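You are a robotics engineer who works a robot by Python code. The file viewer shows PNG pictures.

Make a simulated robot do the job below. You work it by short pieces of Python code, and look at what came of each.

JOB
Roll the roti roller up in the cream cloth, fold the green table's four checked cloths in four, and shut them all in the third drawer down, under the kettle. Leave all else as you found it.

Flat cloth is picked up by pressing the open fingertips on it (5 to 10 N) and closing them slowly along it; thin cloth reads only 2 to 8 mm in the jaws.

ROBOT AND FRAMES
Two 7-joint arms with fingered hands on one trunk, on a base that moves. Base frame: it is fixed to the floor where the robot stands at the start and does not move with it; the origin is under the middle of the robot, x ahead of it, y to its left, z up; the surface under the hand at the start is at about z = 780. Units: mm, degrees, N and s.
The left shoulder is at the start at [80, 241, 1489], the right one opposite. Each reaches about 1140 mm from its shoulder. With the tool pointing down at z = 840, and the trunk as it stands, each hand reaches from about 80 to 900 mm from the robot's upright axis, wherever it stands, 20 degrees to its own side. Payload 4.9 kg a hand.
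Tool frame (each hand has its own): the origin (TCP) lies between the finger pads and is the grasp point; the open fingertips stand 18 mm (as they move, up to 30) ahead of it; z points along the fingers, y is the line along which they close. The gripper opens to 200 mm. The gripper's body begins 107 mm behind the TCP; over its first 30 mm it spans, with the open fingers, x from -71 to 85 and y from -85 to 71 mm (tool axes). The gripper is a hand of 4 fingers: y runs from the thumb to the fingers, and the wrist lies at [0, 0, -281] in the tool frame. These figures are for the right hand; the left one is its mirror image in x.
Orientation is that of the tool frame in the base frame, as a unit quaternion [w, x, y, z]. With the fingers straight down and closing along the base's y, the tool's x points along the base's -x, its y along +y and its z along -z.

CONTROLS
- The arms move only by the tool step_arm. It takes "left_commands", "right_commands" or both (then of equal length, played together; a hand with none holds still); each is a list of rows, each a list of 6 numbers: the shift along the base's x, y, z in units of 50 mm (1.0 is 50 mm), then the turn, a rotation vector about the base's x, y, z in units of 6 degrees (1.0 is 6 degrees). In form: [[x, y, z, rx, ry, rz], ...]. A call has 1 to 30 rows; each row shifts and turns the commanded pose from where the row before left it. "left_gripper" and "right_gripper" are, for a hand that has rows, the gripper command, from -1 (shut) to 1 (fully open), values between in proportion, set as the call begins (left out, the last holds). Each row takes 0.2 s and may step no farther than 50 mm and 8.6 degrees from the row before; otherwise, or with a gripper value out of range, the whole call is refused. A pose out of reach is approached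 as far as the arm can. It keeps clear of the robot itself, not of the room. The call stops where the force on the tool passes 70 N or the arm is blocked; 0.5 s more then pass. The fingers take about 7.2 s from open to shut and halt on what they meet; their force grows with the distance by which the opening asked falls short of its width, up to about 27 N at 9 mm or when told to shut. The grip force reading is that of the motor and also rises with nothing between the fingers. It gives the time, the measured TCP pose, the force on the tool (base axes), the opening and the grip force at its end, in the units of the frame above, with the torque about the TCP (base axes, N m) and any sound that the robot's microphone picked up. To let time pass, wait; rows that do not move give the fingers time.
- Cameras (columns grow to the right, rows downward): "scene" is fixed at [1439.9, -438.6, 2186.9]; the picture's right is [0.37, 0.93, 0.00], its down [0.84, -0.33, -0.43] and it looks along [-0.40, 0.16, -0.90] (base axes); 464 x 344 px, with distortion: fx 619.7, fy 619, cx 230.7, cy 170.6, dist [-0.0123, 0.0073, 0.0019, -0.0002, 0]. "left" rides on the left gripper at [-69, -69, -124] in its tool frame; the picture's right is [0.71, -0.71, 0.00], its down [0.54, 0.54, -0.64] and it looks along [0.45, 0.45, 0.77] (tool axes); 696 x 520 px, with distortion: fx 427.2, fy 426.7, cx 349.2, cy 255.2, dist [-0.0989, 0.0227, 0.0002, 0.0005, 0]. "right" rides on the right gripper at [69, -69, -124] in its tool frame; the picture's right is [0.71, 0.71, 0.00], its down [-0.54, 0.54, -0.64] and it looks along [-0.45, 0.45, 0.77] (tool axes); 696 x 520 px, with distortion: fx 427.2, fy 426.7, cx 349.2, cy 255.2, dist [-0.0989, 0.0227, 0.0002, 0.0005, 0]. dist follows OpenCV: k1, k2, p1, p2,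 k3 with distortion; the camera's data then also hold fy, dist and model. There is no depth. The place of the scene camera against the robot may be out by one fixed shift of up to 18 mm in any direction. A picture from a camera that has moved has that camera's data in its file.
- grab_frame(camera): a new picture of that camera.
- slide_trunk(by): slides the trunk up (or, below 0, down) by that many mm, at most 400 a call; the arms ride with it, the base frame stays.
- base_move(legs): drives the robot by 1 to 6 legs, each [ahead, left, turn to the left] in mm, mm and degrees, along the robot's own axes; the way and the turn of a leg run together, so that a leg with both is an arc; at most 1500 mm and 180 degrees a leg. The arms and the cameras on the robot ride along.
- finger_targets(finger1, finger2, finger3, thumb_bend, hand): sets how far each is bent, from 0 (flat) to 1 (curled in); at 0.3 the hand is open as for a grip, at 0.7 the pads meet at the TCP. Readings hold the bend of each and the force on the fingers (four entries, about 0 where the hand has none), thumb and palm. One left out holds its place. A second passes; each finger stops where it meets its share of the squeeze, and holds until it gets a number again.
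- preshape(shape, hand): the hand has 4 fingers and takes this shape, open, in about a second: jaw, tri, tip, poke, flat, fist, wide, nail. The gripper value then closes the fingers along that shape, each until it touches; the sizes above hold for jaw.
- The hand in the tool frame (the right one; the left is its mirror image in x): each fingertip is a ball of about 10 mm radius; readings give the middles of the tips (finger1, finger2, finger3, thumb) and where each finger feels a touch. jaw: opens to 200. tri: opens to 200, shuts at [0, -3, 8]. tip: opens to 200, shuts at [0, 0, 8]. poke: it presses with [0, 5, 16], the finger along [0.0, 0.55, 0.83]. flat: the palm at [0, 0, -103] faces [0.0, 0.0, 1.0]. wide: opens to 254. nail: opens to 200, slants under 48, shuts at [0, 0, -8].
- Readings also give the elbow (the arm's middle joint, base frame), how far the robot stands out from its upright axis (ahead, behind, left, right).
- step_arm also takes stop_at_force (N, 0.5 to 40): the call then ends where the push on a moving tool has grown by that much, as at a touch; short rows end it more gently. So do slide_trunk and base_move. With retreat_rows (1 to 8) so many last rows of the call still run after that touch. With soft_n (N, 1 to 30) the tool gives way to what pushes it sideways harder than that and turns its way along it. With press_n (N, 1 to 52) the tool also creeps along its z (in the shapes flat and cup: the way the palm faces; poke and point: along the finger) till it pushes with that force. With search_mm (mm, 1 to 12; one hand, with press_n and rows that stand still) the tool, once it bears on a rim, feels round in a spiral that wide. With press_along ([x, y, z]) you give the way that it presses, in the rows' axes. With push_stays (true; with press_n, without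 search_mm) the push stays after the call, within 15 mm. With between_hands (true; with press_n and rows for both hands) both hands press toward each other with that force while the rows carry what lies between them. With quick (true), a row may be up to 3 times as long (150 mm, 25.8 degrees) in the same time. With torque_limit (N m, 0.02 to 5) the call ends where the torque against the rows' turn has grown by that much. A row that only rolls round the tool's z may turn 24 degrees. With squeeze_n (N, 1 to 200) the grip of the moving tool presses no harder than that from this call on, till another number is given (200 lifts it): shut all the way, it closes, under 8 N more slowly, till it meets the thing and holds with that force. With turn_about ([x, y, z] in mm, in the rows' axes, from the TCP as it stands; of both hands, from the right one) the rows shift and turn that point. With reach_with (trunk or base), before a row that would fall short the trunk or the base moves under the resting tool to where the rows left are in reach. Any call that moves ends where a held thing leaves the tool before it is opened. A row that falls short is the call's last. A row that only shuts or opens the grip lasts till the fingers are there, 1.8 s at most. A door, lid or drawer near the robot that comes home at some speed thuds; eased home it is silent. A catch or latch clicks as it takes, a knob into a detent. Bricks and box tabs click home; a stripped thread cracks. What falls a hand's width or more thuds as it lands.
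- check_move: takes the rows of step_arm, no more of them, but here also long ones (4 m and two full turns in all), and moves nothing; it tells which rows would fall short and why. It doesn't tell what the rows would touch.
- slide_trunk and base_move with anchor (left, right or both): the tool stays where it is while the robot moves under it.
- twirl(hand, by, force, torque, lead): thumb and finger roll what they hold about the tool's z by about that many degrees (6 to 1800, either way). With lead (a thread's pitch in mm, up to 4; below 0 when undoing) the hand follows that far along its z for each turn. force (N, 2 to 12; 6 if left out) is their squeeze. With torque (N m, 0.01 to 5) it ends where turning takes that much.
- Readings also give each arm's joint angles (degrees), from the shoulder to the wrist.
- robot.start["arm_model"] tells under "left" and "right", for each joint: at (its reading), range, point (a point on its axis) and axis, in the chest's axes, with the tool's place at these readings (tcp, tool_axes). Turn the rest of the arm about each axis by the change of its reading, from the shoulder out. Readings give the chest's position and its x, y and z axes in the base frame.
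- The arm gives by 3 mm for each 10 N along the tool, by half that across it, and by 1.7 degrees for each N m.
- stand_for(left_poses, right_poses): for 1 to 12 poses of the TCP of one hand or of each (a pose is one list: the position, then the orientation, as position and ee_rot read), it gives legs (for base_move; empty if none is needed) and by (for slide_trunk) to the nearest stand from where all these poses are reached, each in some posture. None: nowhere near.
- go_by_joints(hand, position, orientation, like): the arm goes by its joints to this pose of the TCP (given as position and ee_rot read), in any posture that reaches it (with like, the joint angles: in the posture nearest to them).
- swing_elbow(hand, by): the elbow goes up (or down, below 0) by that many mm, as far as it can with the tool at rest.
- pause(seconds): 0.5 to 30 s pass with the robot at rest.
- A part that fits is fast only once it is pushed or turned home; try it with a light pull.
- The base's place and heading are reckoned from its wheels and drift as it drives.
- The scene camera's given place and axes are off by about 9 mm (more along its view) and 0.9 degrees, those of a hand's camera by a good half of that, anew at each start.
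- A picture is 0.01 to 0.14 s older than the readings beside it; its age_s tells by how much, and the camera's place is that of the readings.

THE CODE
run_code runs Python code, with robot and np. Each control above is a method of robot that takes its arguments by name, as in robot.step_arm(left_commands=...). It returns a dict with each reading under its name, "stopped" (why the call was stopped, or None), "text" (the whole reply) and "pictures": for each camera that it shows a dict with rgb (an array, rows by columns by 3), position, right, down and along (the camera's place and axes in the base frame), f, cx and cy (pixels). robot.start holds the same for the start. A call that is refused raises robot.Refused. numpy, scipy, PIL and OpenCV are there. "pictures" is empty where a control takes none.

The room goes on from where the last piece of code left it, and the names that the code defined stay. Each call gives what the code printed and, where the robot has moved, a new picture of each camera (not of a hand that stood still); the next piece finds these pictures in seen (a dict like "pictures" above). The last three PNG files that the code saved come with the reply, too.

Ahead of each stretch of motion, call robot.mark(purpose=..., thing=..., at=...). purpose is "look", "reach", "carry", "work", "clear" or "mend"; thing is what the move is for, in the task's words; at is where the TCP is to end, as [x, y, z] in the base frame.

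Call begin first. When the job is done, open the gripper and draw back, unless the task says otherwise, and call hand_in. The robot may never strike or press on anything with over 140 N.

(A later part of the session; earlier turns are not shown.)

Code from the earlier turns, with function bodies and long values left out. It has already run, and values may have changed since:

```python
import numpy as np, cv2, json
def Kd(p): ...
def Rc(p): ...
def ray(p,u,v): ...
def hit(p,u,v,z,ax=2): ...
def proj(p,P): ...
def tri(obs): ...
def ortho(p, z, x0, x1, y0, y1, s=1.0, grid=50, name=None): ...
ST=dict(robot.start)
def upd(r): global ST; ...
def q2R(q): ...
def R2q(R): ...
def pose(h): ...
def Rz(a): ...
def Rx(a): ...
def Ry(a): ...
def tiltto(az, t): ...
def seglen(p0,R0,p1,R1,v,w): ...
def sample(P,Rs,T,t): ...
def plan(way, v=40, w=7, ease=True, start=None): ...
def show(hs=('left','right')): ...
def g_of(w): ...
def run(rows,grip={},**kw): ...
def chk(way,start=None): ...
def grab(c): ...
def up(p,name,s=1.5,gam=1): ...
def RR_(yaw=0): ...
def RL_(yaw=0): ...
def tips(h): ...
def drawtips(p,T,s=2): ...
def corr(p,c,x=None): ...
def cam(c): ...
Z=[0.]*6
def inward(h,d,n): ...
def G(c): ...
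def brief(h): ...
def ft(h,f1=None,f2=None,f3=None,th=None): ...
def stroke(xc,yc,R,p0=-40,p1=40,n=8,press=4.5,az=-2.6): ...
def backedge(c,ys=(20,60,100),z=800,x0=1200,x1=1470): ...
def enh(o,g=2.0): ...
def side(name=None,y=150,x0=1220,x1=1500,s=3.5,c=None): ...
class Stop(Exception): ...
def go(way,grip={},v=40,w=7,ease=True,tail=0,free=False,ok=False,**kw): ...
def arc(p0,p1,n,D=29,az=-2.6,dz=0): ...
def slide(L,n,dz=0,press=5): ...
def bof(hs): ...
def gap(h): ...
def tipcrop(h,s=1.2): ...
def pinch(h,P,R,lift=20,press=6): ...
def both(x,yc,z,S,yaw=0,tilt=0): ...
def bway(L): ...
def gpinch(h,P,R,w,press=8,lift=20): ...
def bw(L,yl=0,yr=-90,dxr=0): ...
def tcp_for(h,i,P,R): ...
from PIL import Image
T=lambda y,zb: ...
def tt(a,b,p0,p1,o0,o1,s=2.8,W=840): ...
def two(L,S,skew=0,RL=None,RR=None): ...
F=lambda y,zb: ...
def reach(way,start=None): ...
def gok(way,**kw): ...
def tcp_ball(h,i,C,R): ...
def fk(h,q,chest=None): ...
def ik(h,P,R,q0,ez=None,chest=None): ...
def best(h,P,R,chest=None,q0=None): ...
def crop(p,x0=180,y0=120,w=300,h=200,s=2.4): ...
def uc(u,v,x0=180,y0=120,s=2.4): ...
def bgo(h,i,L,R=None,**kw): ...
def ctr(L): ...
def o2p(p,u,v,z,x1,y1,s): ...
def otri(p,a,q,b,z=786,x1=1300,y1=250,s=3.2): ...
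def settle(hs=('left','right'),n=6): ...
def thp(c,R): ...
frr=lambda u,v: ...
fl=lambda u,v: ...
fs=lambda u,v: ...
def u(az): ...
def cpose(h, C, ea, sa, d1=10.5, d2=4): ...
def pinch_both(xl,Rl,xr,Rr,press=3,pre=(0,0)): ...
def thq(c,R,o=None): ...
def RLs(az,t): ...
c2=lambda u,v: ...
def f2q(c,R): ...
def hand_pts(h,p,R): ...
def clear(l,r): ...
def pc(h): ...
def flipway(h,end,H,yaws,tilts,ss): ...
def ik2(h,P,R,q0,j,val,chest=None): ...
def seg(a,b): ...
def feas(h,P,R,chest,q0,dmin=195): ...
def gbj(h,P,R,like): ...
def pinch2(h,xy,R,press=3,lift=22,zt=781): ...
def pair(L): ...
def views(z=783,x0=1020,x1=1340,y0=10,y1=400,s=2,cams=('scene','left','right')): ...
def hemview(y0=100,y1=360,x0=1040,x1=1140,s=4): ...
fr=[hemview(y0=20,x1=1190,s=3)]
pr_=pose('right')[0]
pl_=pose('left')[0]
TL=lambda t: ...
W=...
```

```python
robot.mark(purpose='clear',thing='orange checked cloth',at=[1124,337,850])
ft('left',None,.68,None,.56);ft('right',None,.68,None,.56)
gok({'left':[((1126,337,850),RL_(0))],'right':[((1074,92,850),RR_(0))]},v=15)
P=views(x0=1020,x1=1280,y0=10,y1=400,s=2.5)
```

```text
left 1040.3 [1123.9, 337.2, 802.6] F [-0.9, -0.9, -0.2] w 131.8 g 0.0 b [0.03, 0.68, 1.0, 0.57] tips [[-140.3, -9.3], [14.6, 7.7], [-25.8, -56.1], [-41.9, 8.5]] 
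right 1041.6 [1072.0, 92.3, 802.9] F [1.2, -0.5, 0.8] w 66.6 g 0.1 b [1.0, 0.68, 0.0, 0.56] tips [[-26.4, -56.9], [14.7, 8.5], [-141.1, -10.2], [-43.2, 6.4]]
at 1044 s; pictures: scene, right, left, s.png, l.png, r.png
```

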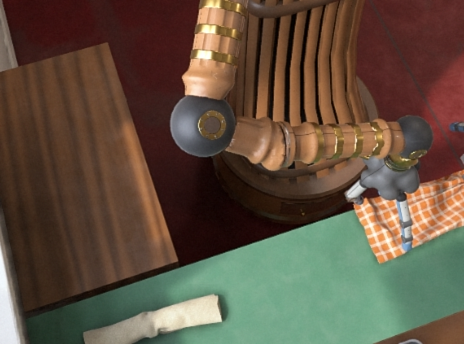

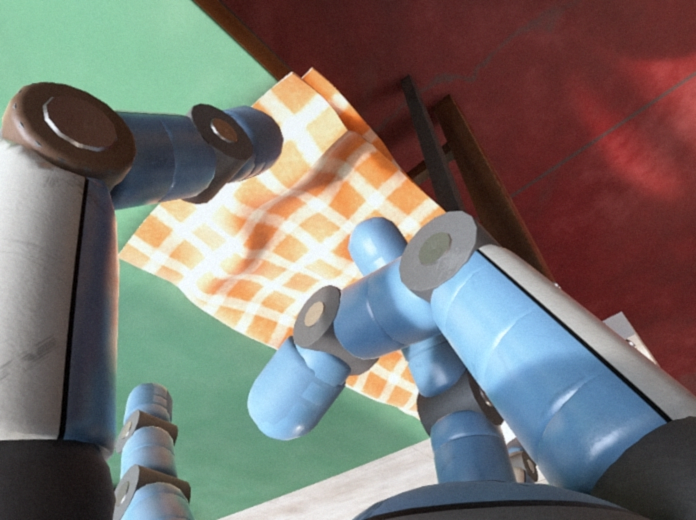

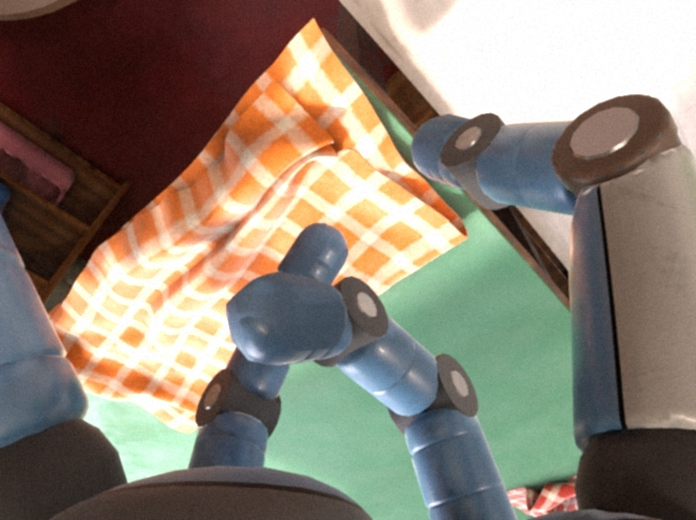

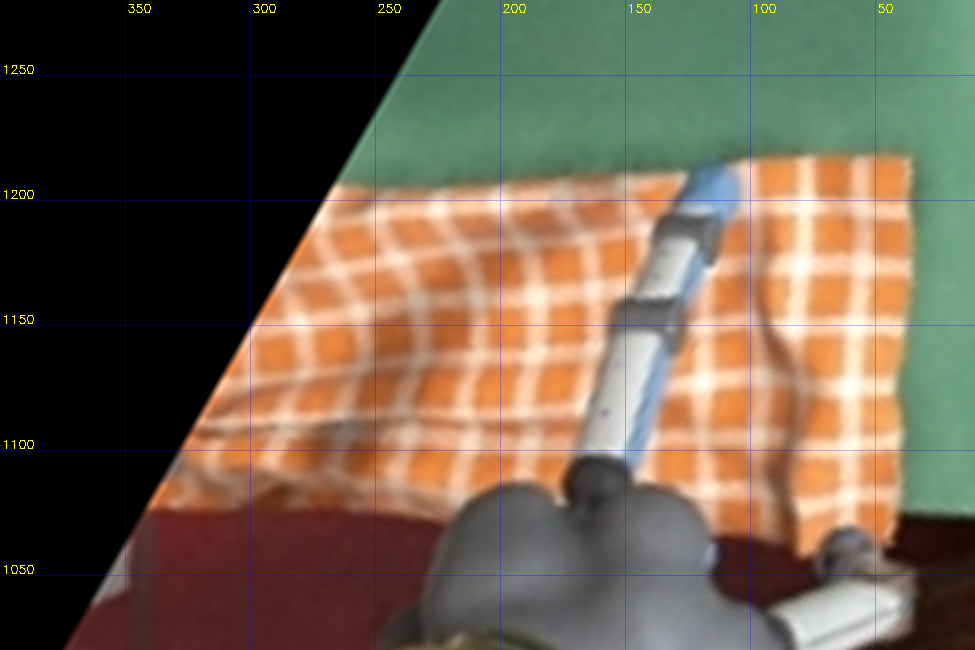

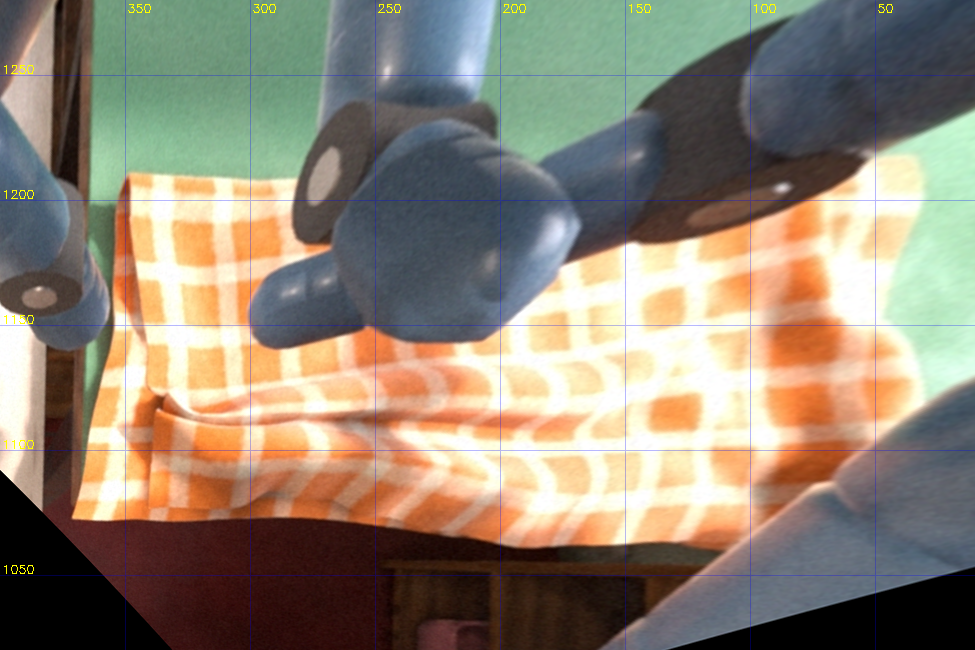

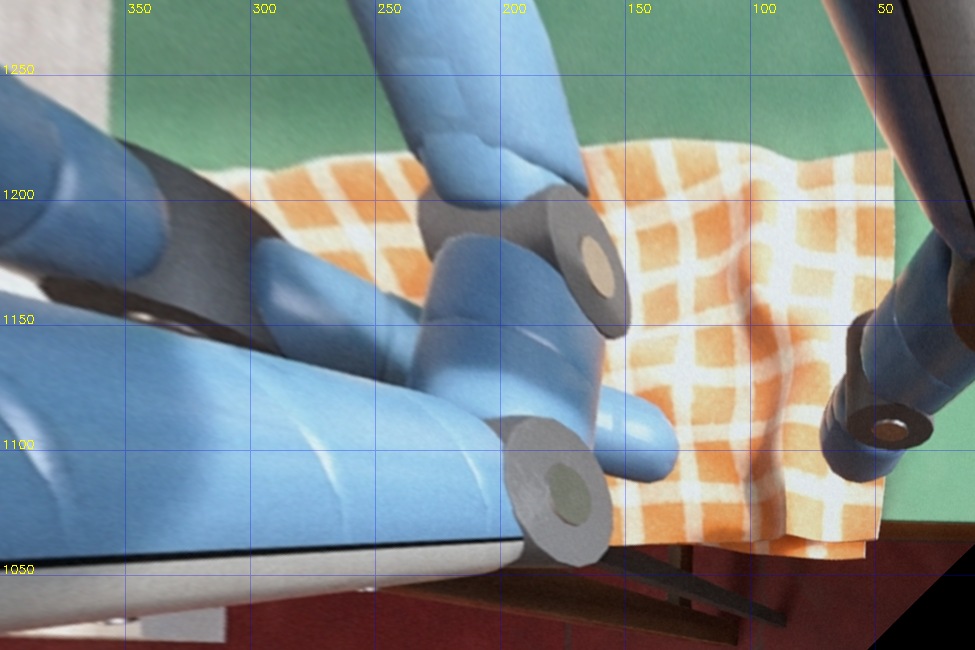

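```python
def stroke(h,a,b,R,i=3,press=2.5,z0=797,lift=18,off=None,step=7):
    o=np.array(ST[h+'_fingertips'][i],float) if off is None else np.array(off,float)
    A=np.array([a[0],a[1],0.]);q=lambda c:(np.array(c,float)-R.apply(o),R)
    gok({h:[q(A+[0,0,z0+14]),q(A+[0,0,z0-2])]},v=18,w=8)
    run({h:[Z]*2},press_n=press,press_along=[0,0,-1]);f=ST[h+'_wrist_force']
    d=np.array(b,float)-np.array(a,float);n=max(2,int(np.ceil(np.linalg.norm(d)/step)))
    run({h:[[d[0]/n/50,d[1]/n/50,0,0,0,0]]*n},press_n=press,press_along=[0,0,-1]);print('F',f,ST[h+'_wrist_force'],tips(h)[i].round(1))
    if lift: gok({h:[(pose(h)[0]+[0,0,lift],None)]},v=15)
robot.mark(purpose='work',thing='orange checked cloth',at=[1190,295,808])
RS=tiltto(270,10)*RL_(0)
stroke('left',(1150,322),(1192,331),RS,lift=30)
P=views(x0=1020,x1=1280,y0=10,y1=400,s=2.5,cams=('scene','left'))
```

```text
F [-0.8, 0.4, 1.5] [-3.1, -1.9, 0.8] [1192.8  328.3  793.2]
at 1050 s; pictures: scene, left, s.png, l.png
```

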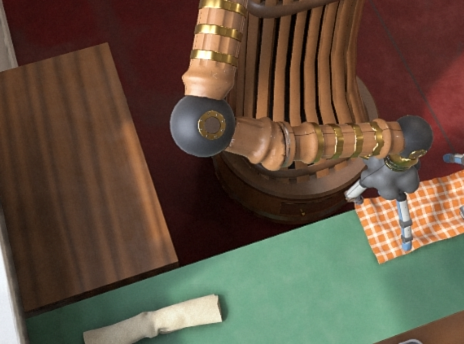

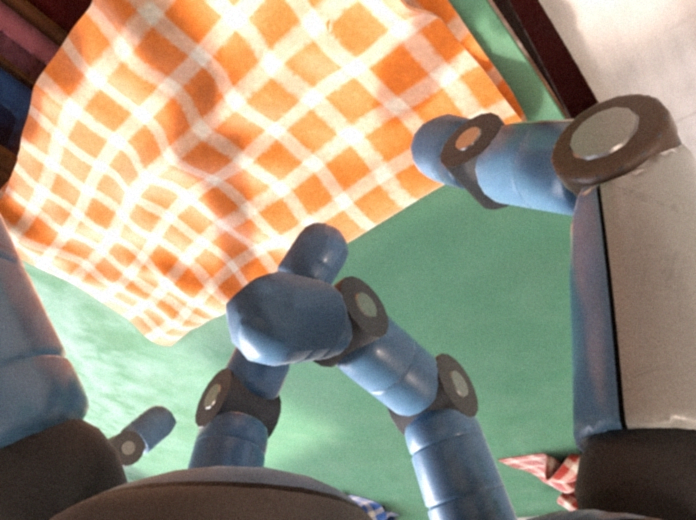

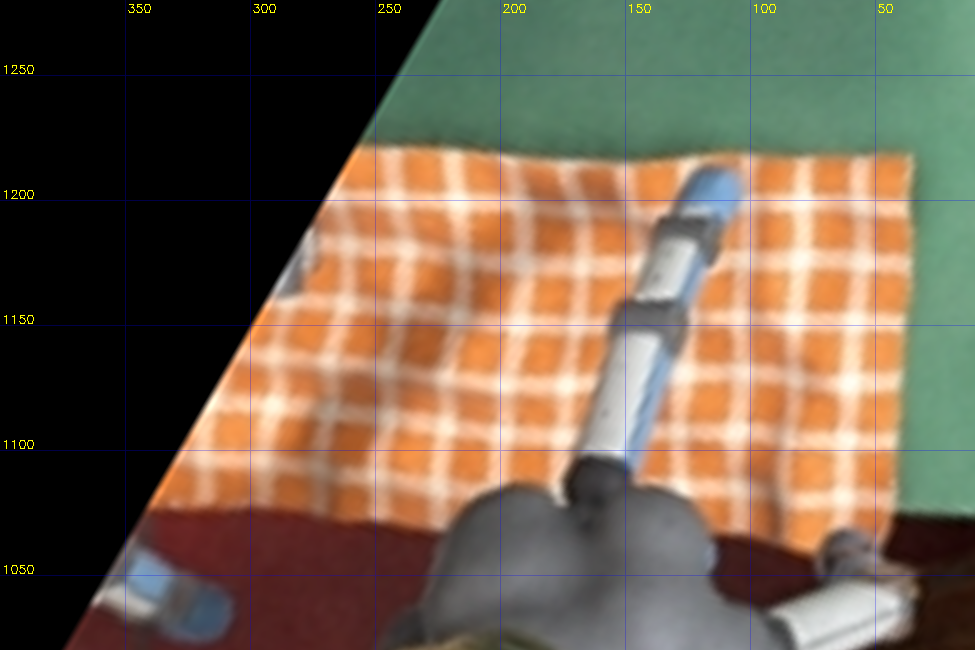

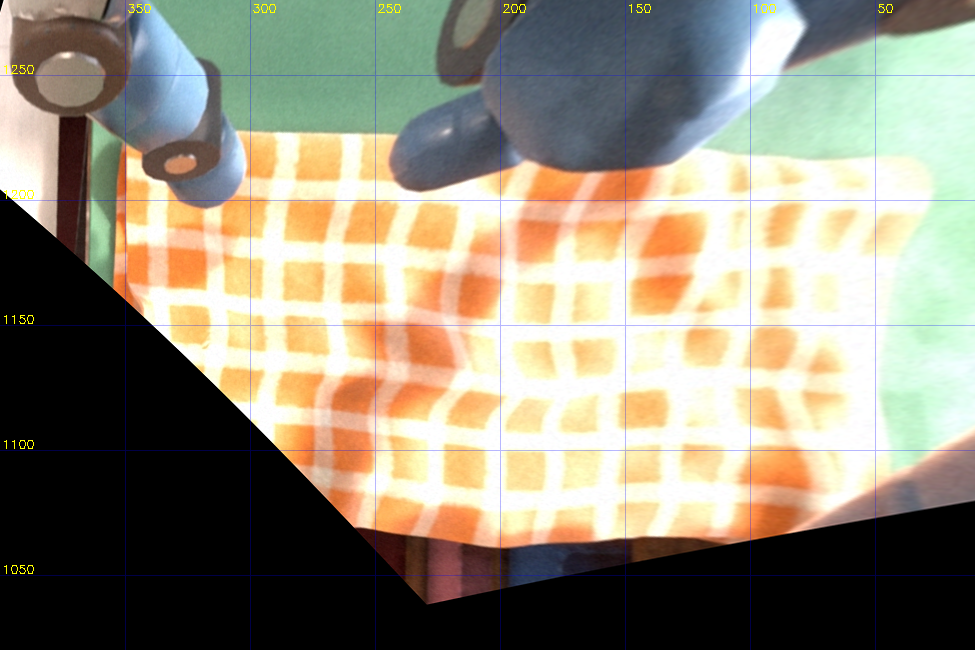

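```python
stroke('left',(1108,322),(1098,342),RS,lift=30)
P=views(x0=1020,x1=1280,y0=10,y1=400,s=2.5,cams=('left',))
```

```text
F [-0.6, -1.0, -1.1] [-0.2, -3.5, 2.1] [1098.5  339.2  792.4]
at 1055 s; pictures: scene, left, l.png
```

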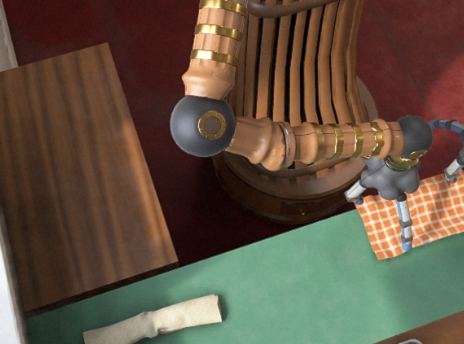

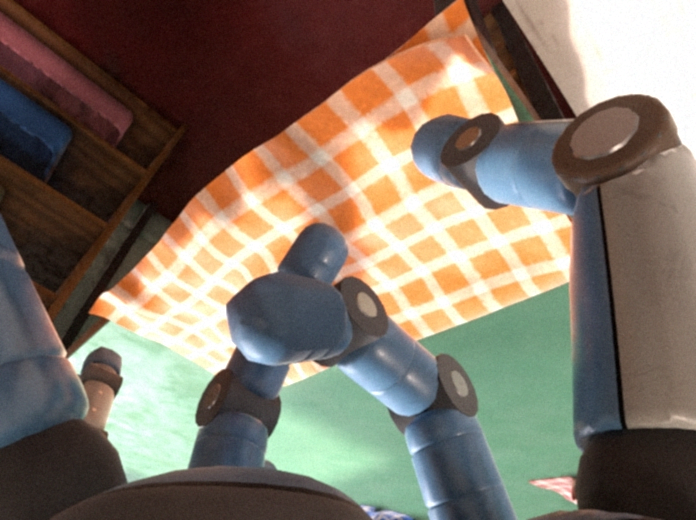

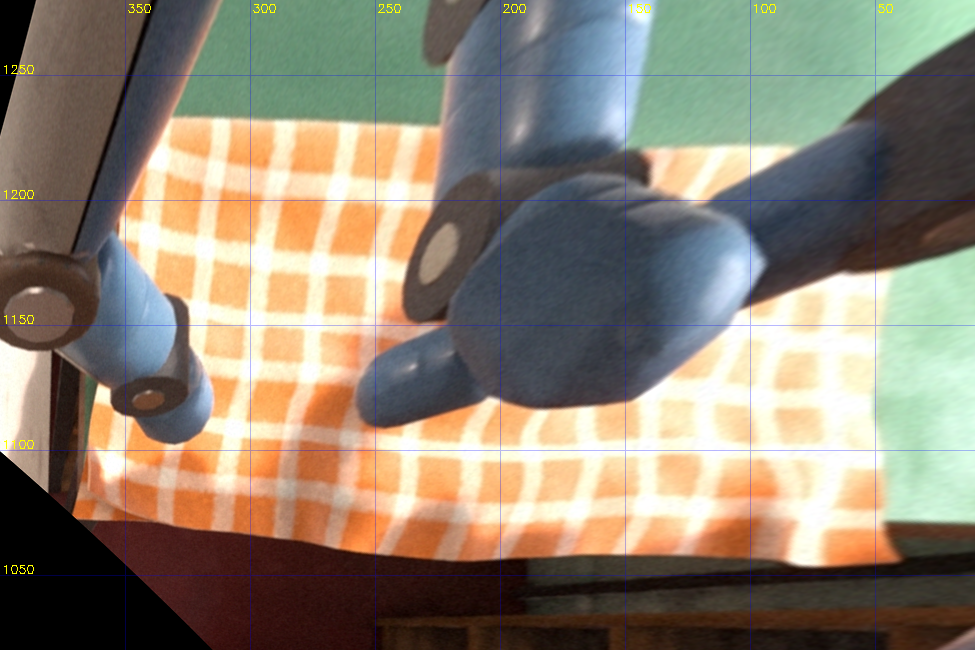

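```python
robot.mark(purpose='reach',thing='orange checked cloth',at=[1075,70,800])
gok({'left':[((1190,290,880),RL_(-10))],'right':[((1060,85,865),RR_(-15))]},v=25)
ft('right',None,.58,.88,.56)
ft('left',.88,.58,None,.56)
settle(n=14)
brief('left');brief('right');print(ST['left_finger forces'],ST['right_finger forces'])
```

```text
right 1058.4 [1059.8, 85.4, 865.0] F [0.5, 1.0, -0.1] w 68.0 g 0.0 b [1.0, 0.6, 0.35, 0.56] tips [[-26.4, -56.9], [35.6, 6.5], [-96.5, 11.3], [-44.6, 7.8]] 
left 1059.7 [1189.7, 289.2, 879.7] F [-0.3, -2.0, -0.2] w 87.1 g 0.0 b [0.37, 0.58, 1.0, 0.56] tips [[-92.3, 11.5], [39.4, 6.8], [-25.8, -56.1], [-44.2, 7.7]] 
left 1063.2 [1189.7, 289.2, 879.7] F [-0.3, -1.9, -0.2] w 41.8 g 0.1 b [0.85, 0.57, 1.0, 0.56] tips [[16.5, -22.2], [42.2, 7.1], [-23.7, -58.5], [-44.2, 7.7]] 
right 1063.2 [1059.8, 85.4, 865.0] F [0.4, 1.1, -0.1] w 68.4 g 0.0 b [1.0, 0.57, 0.85, 0.56] tips [[-25.5, -57.9], [41.8, 8.1], [16.1, -23.9], [-44.6, 7.8]] 
[0.1, 0.0, 0.0, 0.0, 0.0, 0.0] [0.0, 0.0, 0.1, 0.0, 0.0, 0.0]
at 1063 s; pictures: scene, right, left
```

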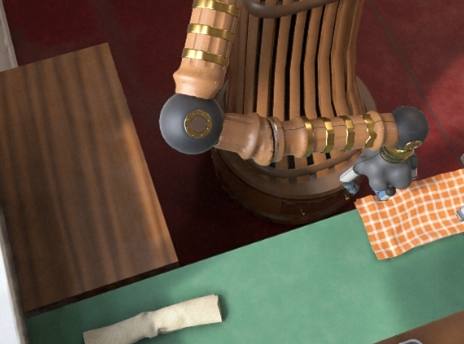

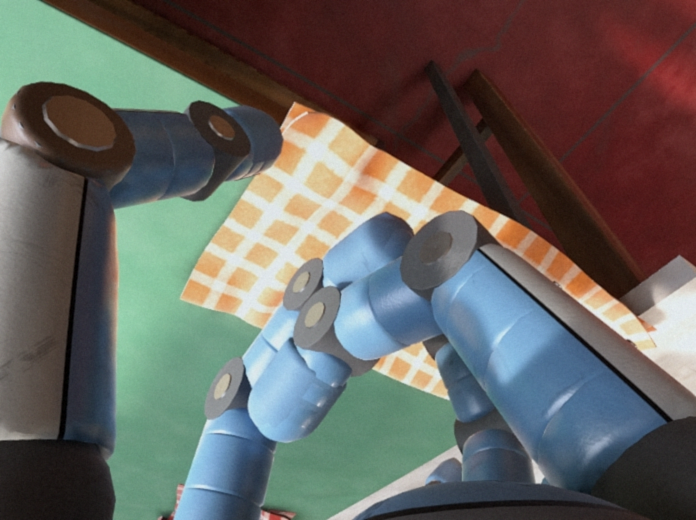

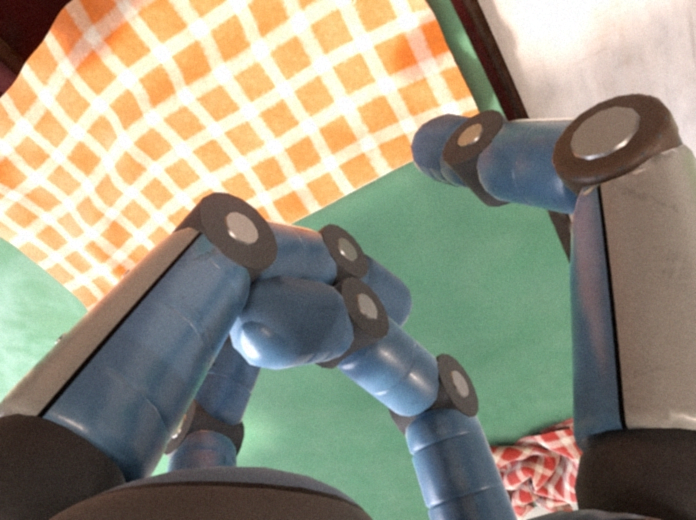

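```python
ft('left',.6,None,None,None);ft('right',None,None,.6,None)
ft('left',.6,None,0,None);ft('right',0,None,.6,None)
ft('left',1.0,None,0,None);ft('right',0,None,1.0,None)
settle(n=10)
ft('left',1.0,.68,0,.625);ft('right',0,.68,1.0,.625)
brief('left');brief('right')
P=views(x0=1020,x1=1280,y0=0,y1=390,s=2.5)
```

```text
left 1064.5 [1189.7, 289.2, 879.7] F [-0.4, -1.7, -0.4] w 32.8 g 0.0 b [0.7, 0.57, 1.0, 0.56] tips [[-15.8, 3.0], [42.2, 7.1], [-26.4, -56.7], [-44.2, 7.7]] 
right 1065.8 [1059.8, 85.4, 865.0] F [0.4, 1.0, 0.0] w 68.4 g 0.0 b [1.0, 0.57, 0.68, 0.56] tips [[-25.9, -57.1], [41.8, 8.1], [-18.6, 4.8], [-44.6, 7.8]] 
left 1067.1 [1189.7, 289.2, 879.7] F [-0.3, -1.9, -0.2] w 41.4 g 0.0 b [0.6, 0.57, 0.81, 0.56] tips [[-35.0, 8.2], [42.2, 7.1], [-2.9, -16.5], [-44.6, 7.4]] 
right 1068.4 [1059.8, 85.4, 865.0] F [0.3, 0.9, -0.1] w 36.4 g 0.0 b [0.81, 0.57, 0.6, 0.56] tips [[-2.0, -17.3], [41.8, 8.1], [-34.8, 7.6], [-44.6, 7.8]] 
left 1069.7 [1189.7, 289.2, 879.7] F [-0.4, -2.0, -0.2] w 35.6 g 0.0 b [0.81, 0.57, 0.31, 0.56] tips [[5.6, -15.3], [42.2, 7.1], [107.0, 6.7], [-44.6, 7.4]] 
right 1071.0 [1059.8, 85.4, 865.0] F [0.3, 0.9, 0.0] w 101.5 g 0.1 b [0.31, 0.57, 0.81, 0.56] tips [[108.9, 7.1], [41.8, 8.1], [6.1, -14.7], [-44.6, 7.8]] 
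left 1074.8 [1189.7, 289.2, 879.7] F [-0.2, -1.8, -0.1] w 61.2 g 0.0 b [1.0, 0.64, 0.01, 0.62] tips [[25.8, -57.1], [22.1, 10.0], [140.0, -10.3], [-29.2, 8.4]] 
right 1076.1 [1059.8, 85.4, 865.0] F [0.5, 0.9, 0.0] w 129.6 g 0.1 b [0.0, 0.66, 1.0, 0.62] tips [[140.2, -9.9], [18.8, 10.3], [25.5, -57.2], [-29.6, 7.7]] 
left 1076.1 [1189.7, 289.2, 879.7] F [-0.4, -2.0, -0.1] w 58.3 g 0.0 b [1.0, 0.68, 0.01, 0.62] tips [[25.8, -57.1], [14.9, 7.7], [140.0, -10.3], [-26.9, 6.3]] 
right 1076.1 [1059.8, 85.4, 865.0] F [0.5, 0.9, 0.0] w 129.6 g 0.1 b [0.0, 0.66, 1.0, 0.62] tips [[140.2, -9.9], [18.8, 10.3], [25.5, -57.2], [-29.6, 7.7]]
at 1076 s; pictures: scene, right, left, s.png, l.png, r.png
```

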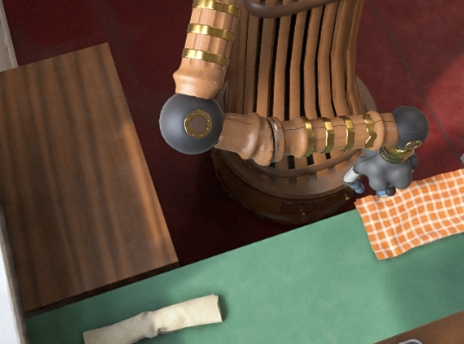

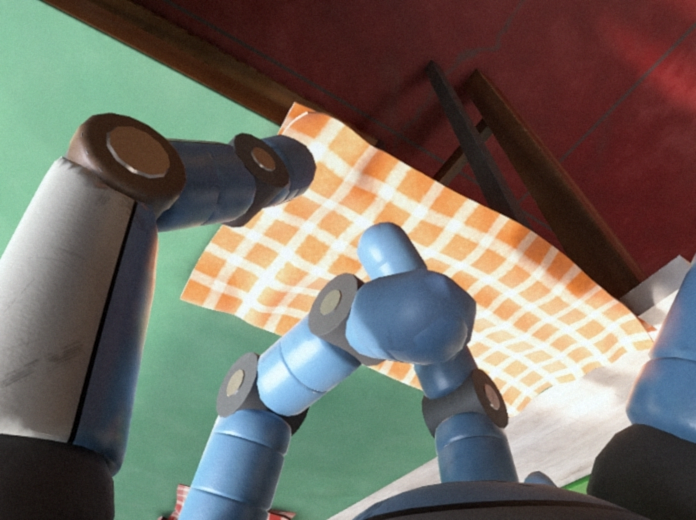

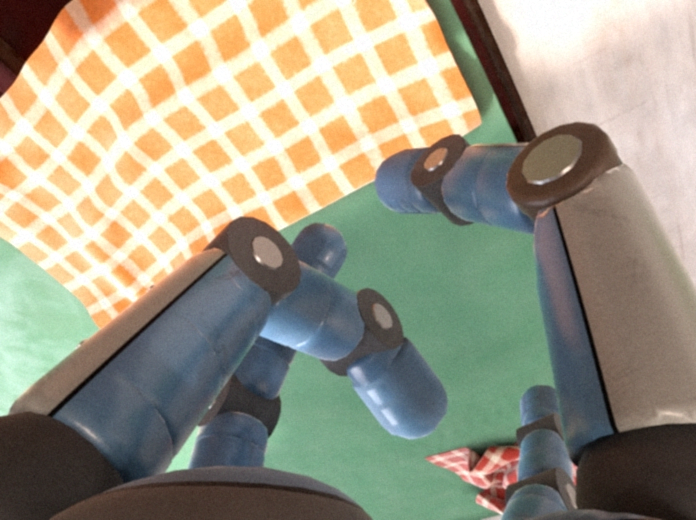

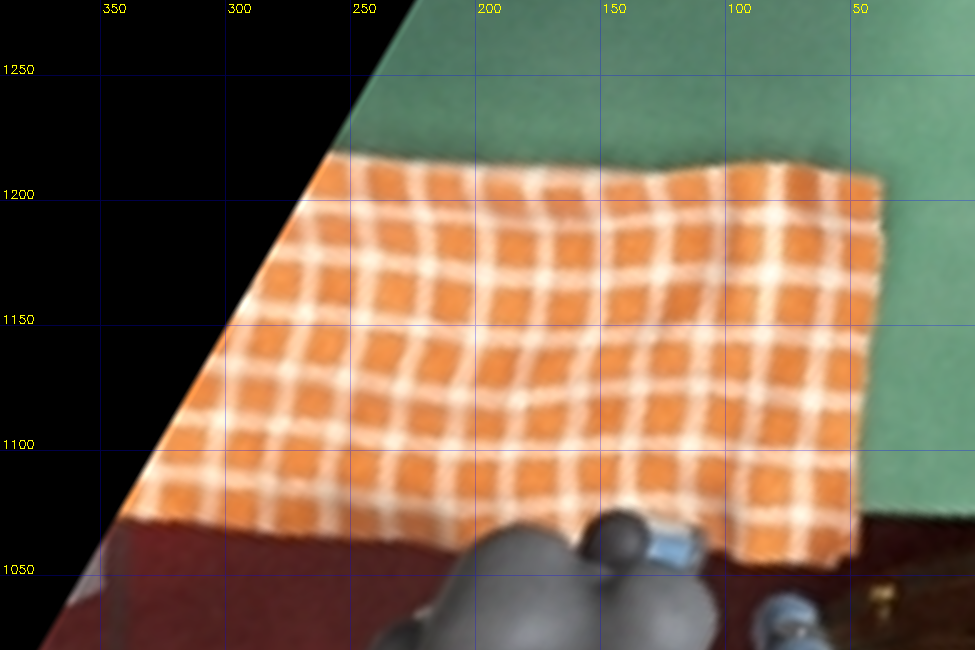

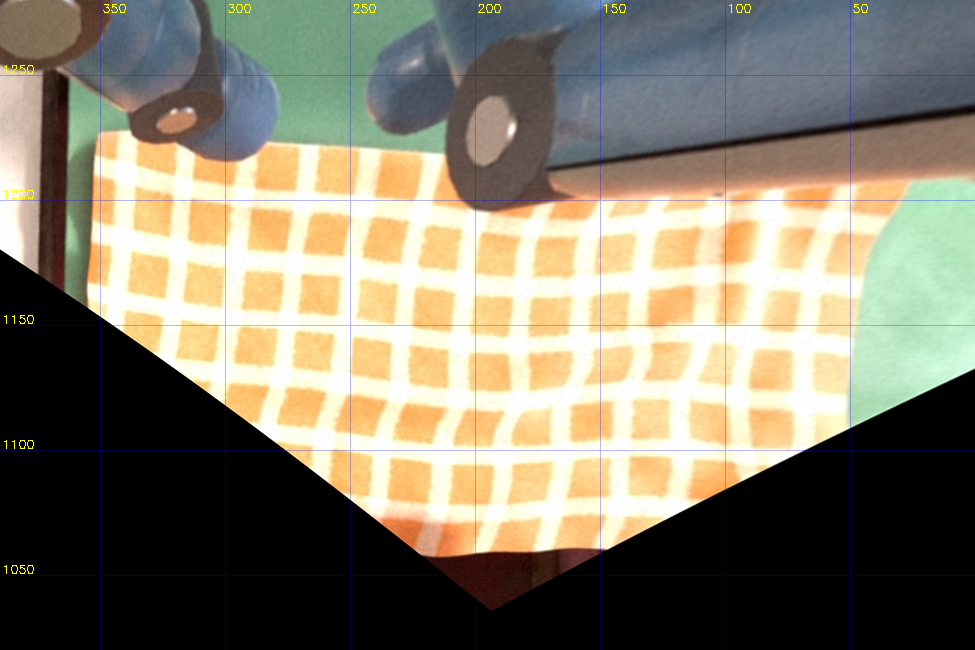

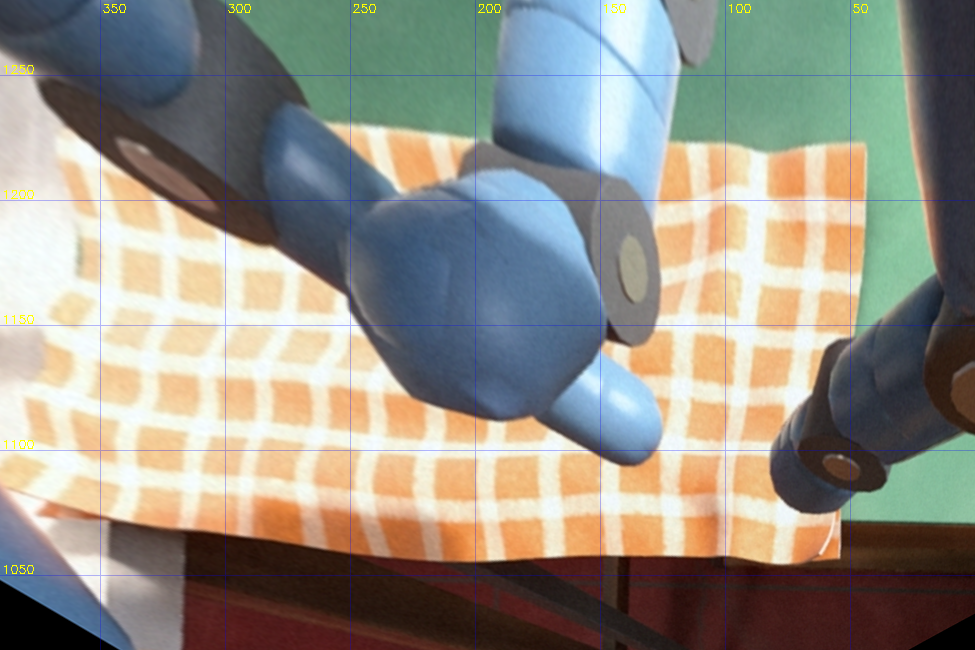

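```python
import linecache
fn=flipway.__code__.co_filename;print(fn)
mine=[k for k in linecache.cache if k[:5]==fn[:5]]
print(len(mine),mine[-5:])
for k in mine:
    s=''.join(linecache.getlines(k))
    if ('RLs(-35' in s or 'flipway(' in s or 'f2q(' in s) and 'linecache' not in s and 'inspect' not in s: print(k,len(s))
```

```text
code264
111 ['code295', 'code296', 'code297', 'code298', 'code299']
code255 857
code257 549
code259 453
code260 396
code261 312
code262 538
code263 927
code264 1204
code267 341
at 1076 s; pictures: none, as the robot has not moved
```

```python
def RRs(az,t): return tiltto(-az,t)*RR_(-90-az)
THo=np.array([0,-27.,6.8]);F2o=np.array([0,14.8,8.])
RC=tiltto(165,17)*RL_(-68)
xe,ys=1073,68
robot.mark(purpose='reach',thing='orange checked cloth',at=[1080,85,790])
W={'right':[thq((xe-22,ys-4,815),RRs(-62,25)),thq((xe-32,ys-9,783),RRs(-35,42)),thq((xe-24,ys-4,768),RRs(-35,42))],
   'left':[((1240,200,880),tiltto(170,8)*RL_(-35)),f2q((1252,80,850),RC),f2q((1236,52,814),RC)]}
print([clear(a,b)[0] for a,b in zip(W['left'],W['right'])])
gok(W,v=22,w=7);brief('left');brief('right');print(ST['left_joint angles'],ST['right_joint angles'])
pl=G('left');pr=G('right')
Image.fromarray(ortho(pl,789,1130,1280,-20,130,5,10)).save('l.png');Image.fromarray(ortho(pr,781.5,1020,1140,10,150,6,10)).save('r.png')
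```

```text
[143, 159, 127]
left 1079.4 [1226.4, 56.6, 826.0] F [-0.8, -1.9, -0.6] w 58.3 g 0.0 b [1.0, 0.68, 0.0, 0.62] tips [[25.8, -57.1], [14.9, 7.7], [140.0, -10.3], [-26.9, 6.3]] 
right 1079.4 [1061.7, 71.6, 790.8] F [0.8, -1.5, 1.1] w 128.9 g 0.1 b [0.0, 0.68, 1.0, 0.63] tips [[140.2, -9.9], [15.6, 8.7], [25.5, -57.2], [-27.4, 5.3]] 
[-10.8, 63.2, -88.2, 35.5, 81.4, -83.6, 24.9] [88.7, 44.5, -141.4, 115.7, 4.7, -41.4, 32.6]
at 1079 s; pictures: scene, right, left, l.png, r.png
```

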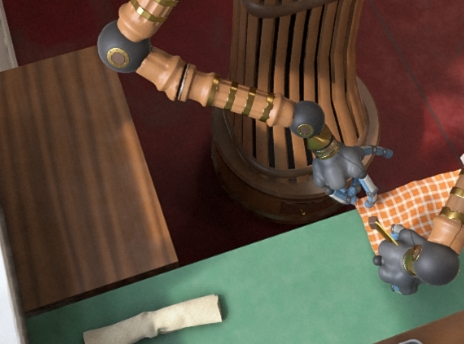

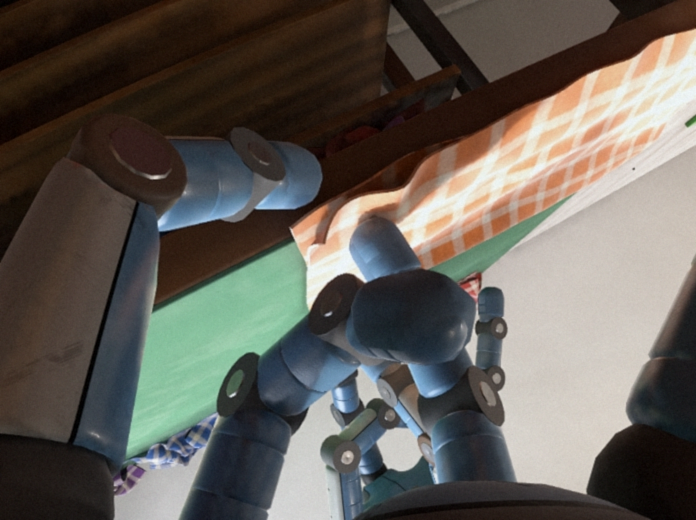

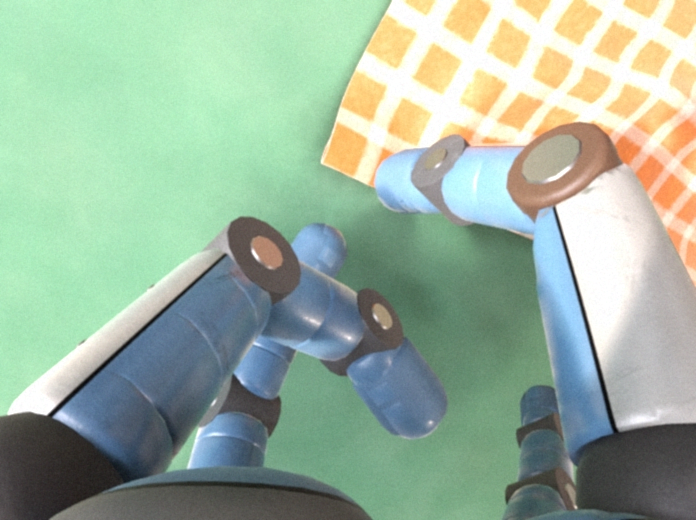

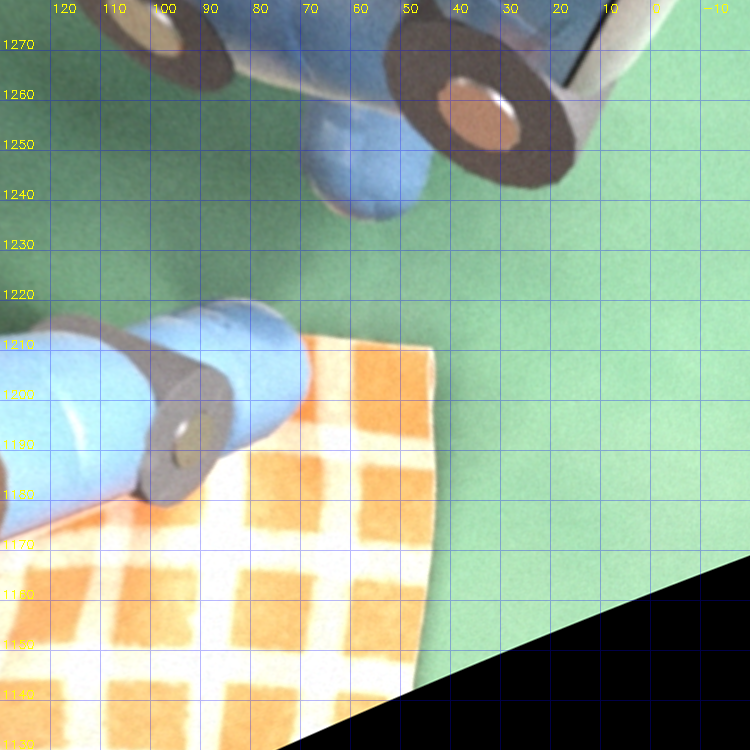

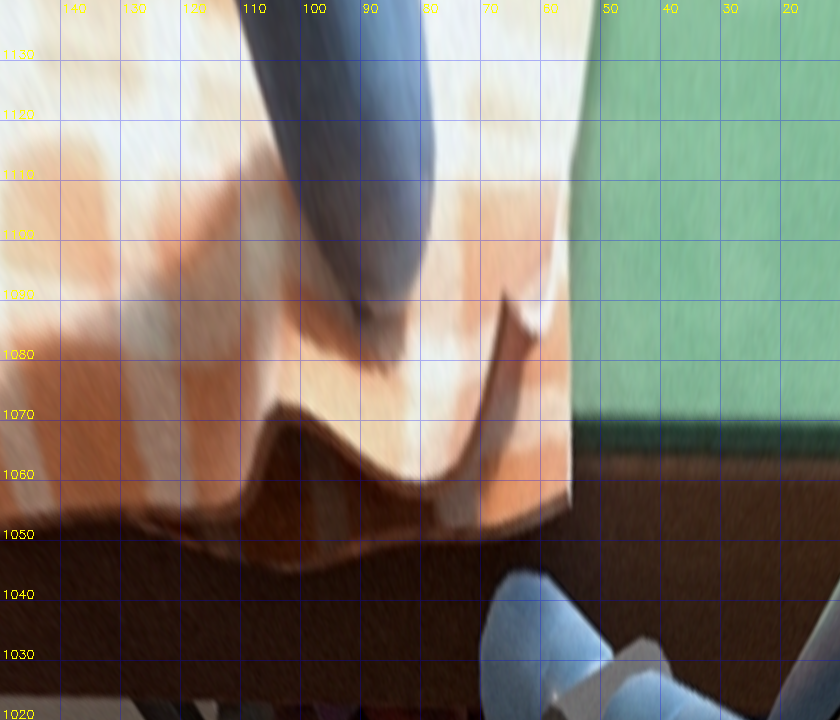

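```python
robot.mark(purpose='work',thing='orange checked cloth',at=[1095,88,801])
xe=1072.3;fr=[]
gok({'right':[thq((xe-20,ys-3,769),RRs(-35,49)),thq((xe-10.5,ys,771),RRs(-35,49)),thq((xe-10.5,ys,781),RRs(-35,43)),thq((xe-9,ys+.5,786.5),RRs(-35,36)),thq((xe-5.7,ys+2,790.5),RRs(-35,30))]},v=6,w=4);brief('right');fr.append(crop(G('right'),200,110))
gok({'right':[thq((xe-2.7,ys+3.5,793),RRs(-35,18)),thq((xe-.7,ys+5,794.5),RRs(-35,3))]},v=8,w=5);brief('right');fr.append(crop(G('right'),200,110))
cx,cy=1211.5,53
gok({'left':[f2q((cx+17,cy-3,798),RC),f2q((cx+12,cy-2,792),RC),f2q((cx+2,cy,792),RC)]},v=7);brief('left');fr.append(crop(G('left'),200,110))
gok({'left':[f2q((cx-4,cy+1.5,794),RC),f2q((cx-11,cy+3,800),RC)]},v=5);brief('left');fr.append(crop(G('left'),200,110))
Image.fromarray(np.vstack([np.hstack(fr[:2]),np.hstack(fr[2:])])).save('o.png')
```

```text
right 1082.5 [1083.4, 82.5, 809.8] F [-0.1, -0.3, -0.7] w 128.9 g 0.0 b [0.0, 0.68, 1.0, 0.62] tips [[140.2, -9.9], [15.6, 8.7], [25.5, -57.2], [-27.9, 6.3]] 
right 1084.2 [1093.6, 88.2, 802.4] F [1.2, -0.1, 1.7] w 128.9 g 0.1 b [0.0, 0.68, 1.0, 0.62] tips [[140.2, -9.9], [15.6, 8.7], [25.5, -57.2], [-27.9, 6.3]] 
left 1086.6 [1201.9, 60.1, 805.6] F [0.1, -2.3, -1.1] w 58.3 g 0.0 b [1.0, 0.68, 0.0, 0.62] tips [[25.8, -57.1], [14.9, 7.7], [140.0, -10.3], [-26.9, 6.3]] 
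left 1088.0 [1189.5, 59.9, 811.6] F [-0.1, -2.0, -1.0] w 58.3 g 0.2 b [1.0, 0.68, 0.0, 0.62] tips [[25.8, -57.1], [14.9, 7.7], [140.0, -10.3], [-26.9, 6.3]]
at 1088 s; pictures: scene, right, left, o.png
```

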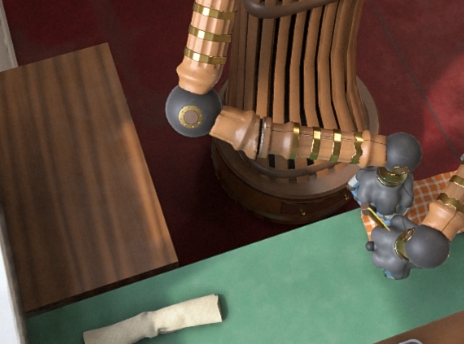

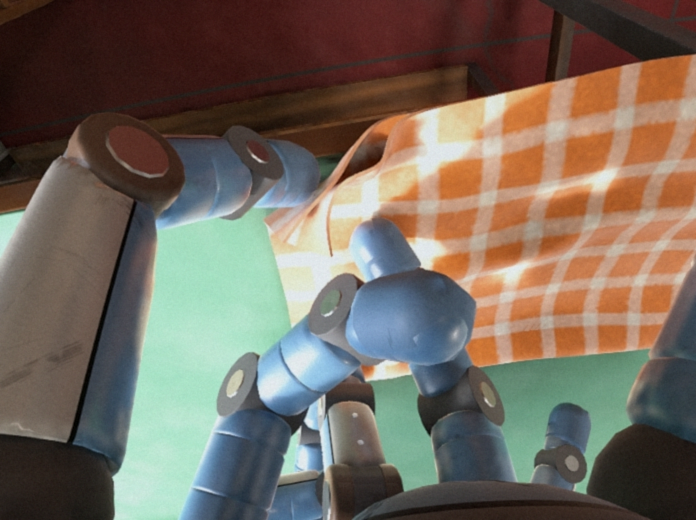

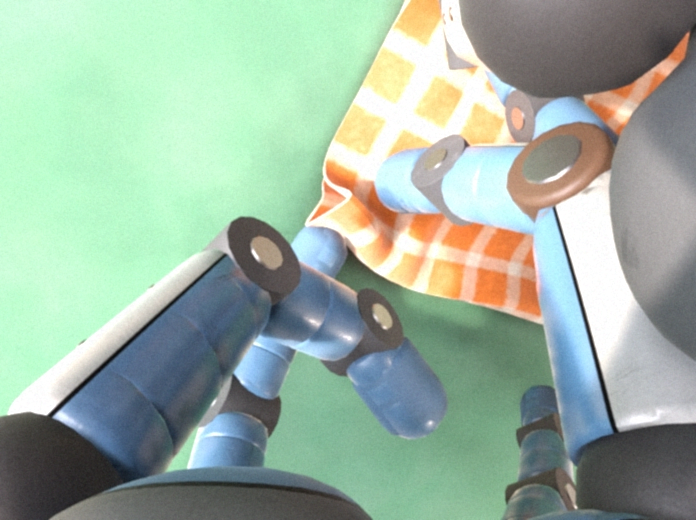

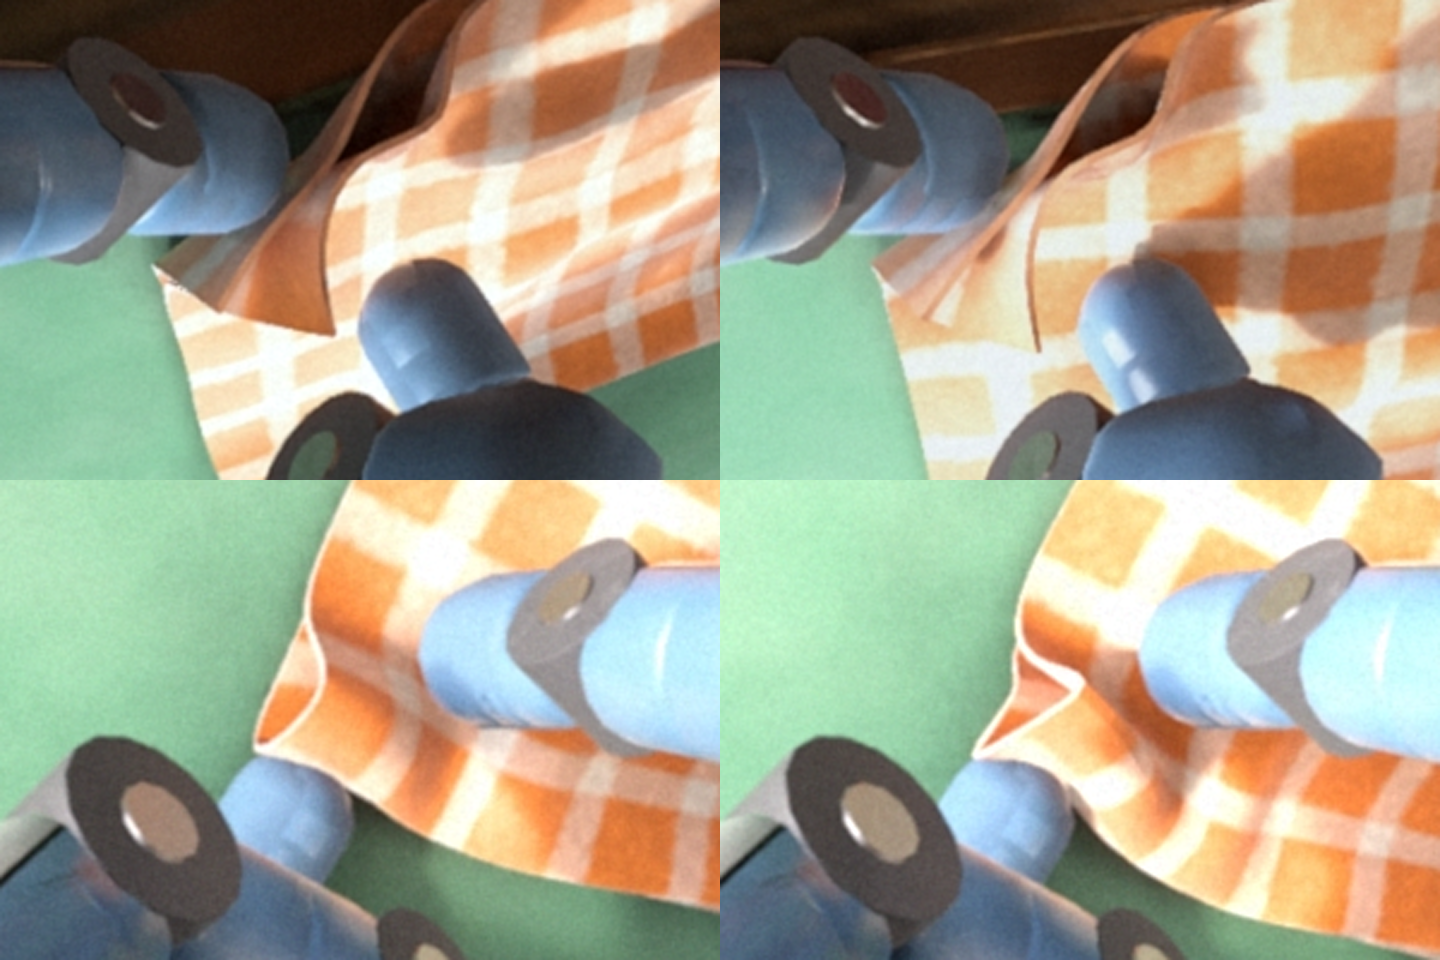

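```python
print(clear(pose('left'),pose('right')))
fr=[]
ft('right',None,.68,None,.68);ft('right',None,.77,None,.77);print(gap('right'))
c=pc('right');gok({'right':ctr([(c+[-3,0,10],tiltto(8,32)*RR_(-50))])},v=10,w=6);print(gap('right'));fr.append(crop(G('right'),200,110))
w=f2q((cx-12,cy+3.5,795),tiltto(165,9)*RL_(-68));print(clear(w,pose('right')))
gok({'left':[w]},v=5,w=4);brief('left');fr.append(crop(G('left'),200,110))
ft('left',None,.68,None,.68);fr.append(crop(G('left'),200,110))
ft('left',None,.77,None,.77);print(gap('left'))
gok({'left':[(pose('left')[0]+[0,3,14],None)]},v=8);fr.append(crop(G('left'),200,110));print(gap('left'),pc('left'),pc('right'))
Image.fromarray(np.vstack([np.hstack(fr[:2]),np.hstack(fr[2:])])).save('o.png')
```

```text
(45, (np.int64(0), np.int64(8)))
right 1089.1 [1093.4, 88.0, 802.6] F [0.7, 0.0, 1.6] w 126.7 g 0.1 b [0.0, 0.68, 1.0, 0.69] tips [[140.2, -9.9], [15.6, 8.7], [25.5, -57.2], [-12.6, 7.3]] 
right 1090.1 [1093.4, 88.0, 802.6] F [0.6, 0.3, 1.7] w 126.4 g 0.0 b [0.0, 0.69, 1.0, 0.71] tips [[140.2, -9.9], [13.3, 6.9], [25.5, -57.2], [-5.0, 5.3]] 
18.387223825254317
18.387223825254317
(61, (np.int64(0), np.int64(4)))
left 1093.2 [1186.8, 61.6, 805.6] F [-0.4, -1.5, -1.0] w 58.3 g 0.1 b [1.0, 0.68, 0.0, 0.62] tips [[25.8, -57.1], [14.9, 7.7], [140.0, -10.3], [-26.9, 6.3]] 
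left 1094.2 [1186.7, 61.8, 805.6] F [-0.6, -1.6, -1.1] w 55.1 g 0.1 b [1.0, 0.68, 0.0, 0.71] tips [[25.8, -57.1], [14.9, 7.7], [140.0, -10.3], [-11.6, 7.2]] 
left 1095.1 [1186.7, 61.8, 805.6] F [-0.5, -1.4, -1.0] w 52.6 g 0.1 b [1.0, 0.69, 0.0, 0.7] tips [[25.8, -57.1], [13.7, 6.9], [140.0, -10.3], [-6.1, 5.0]] 
19.89497423974205
19.89497423974205 [1189.9   63.7  813.2] [1094.    90.2  807. ]
at 1096 s; pictures: scene, right, left, o.png
```

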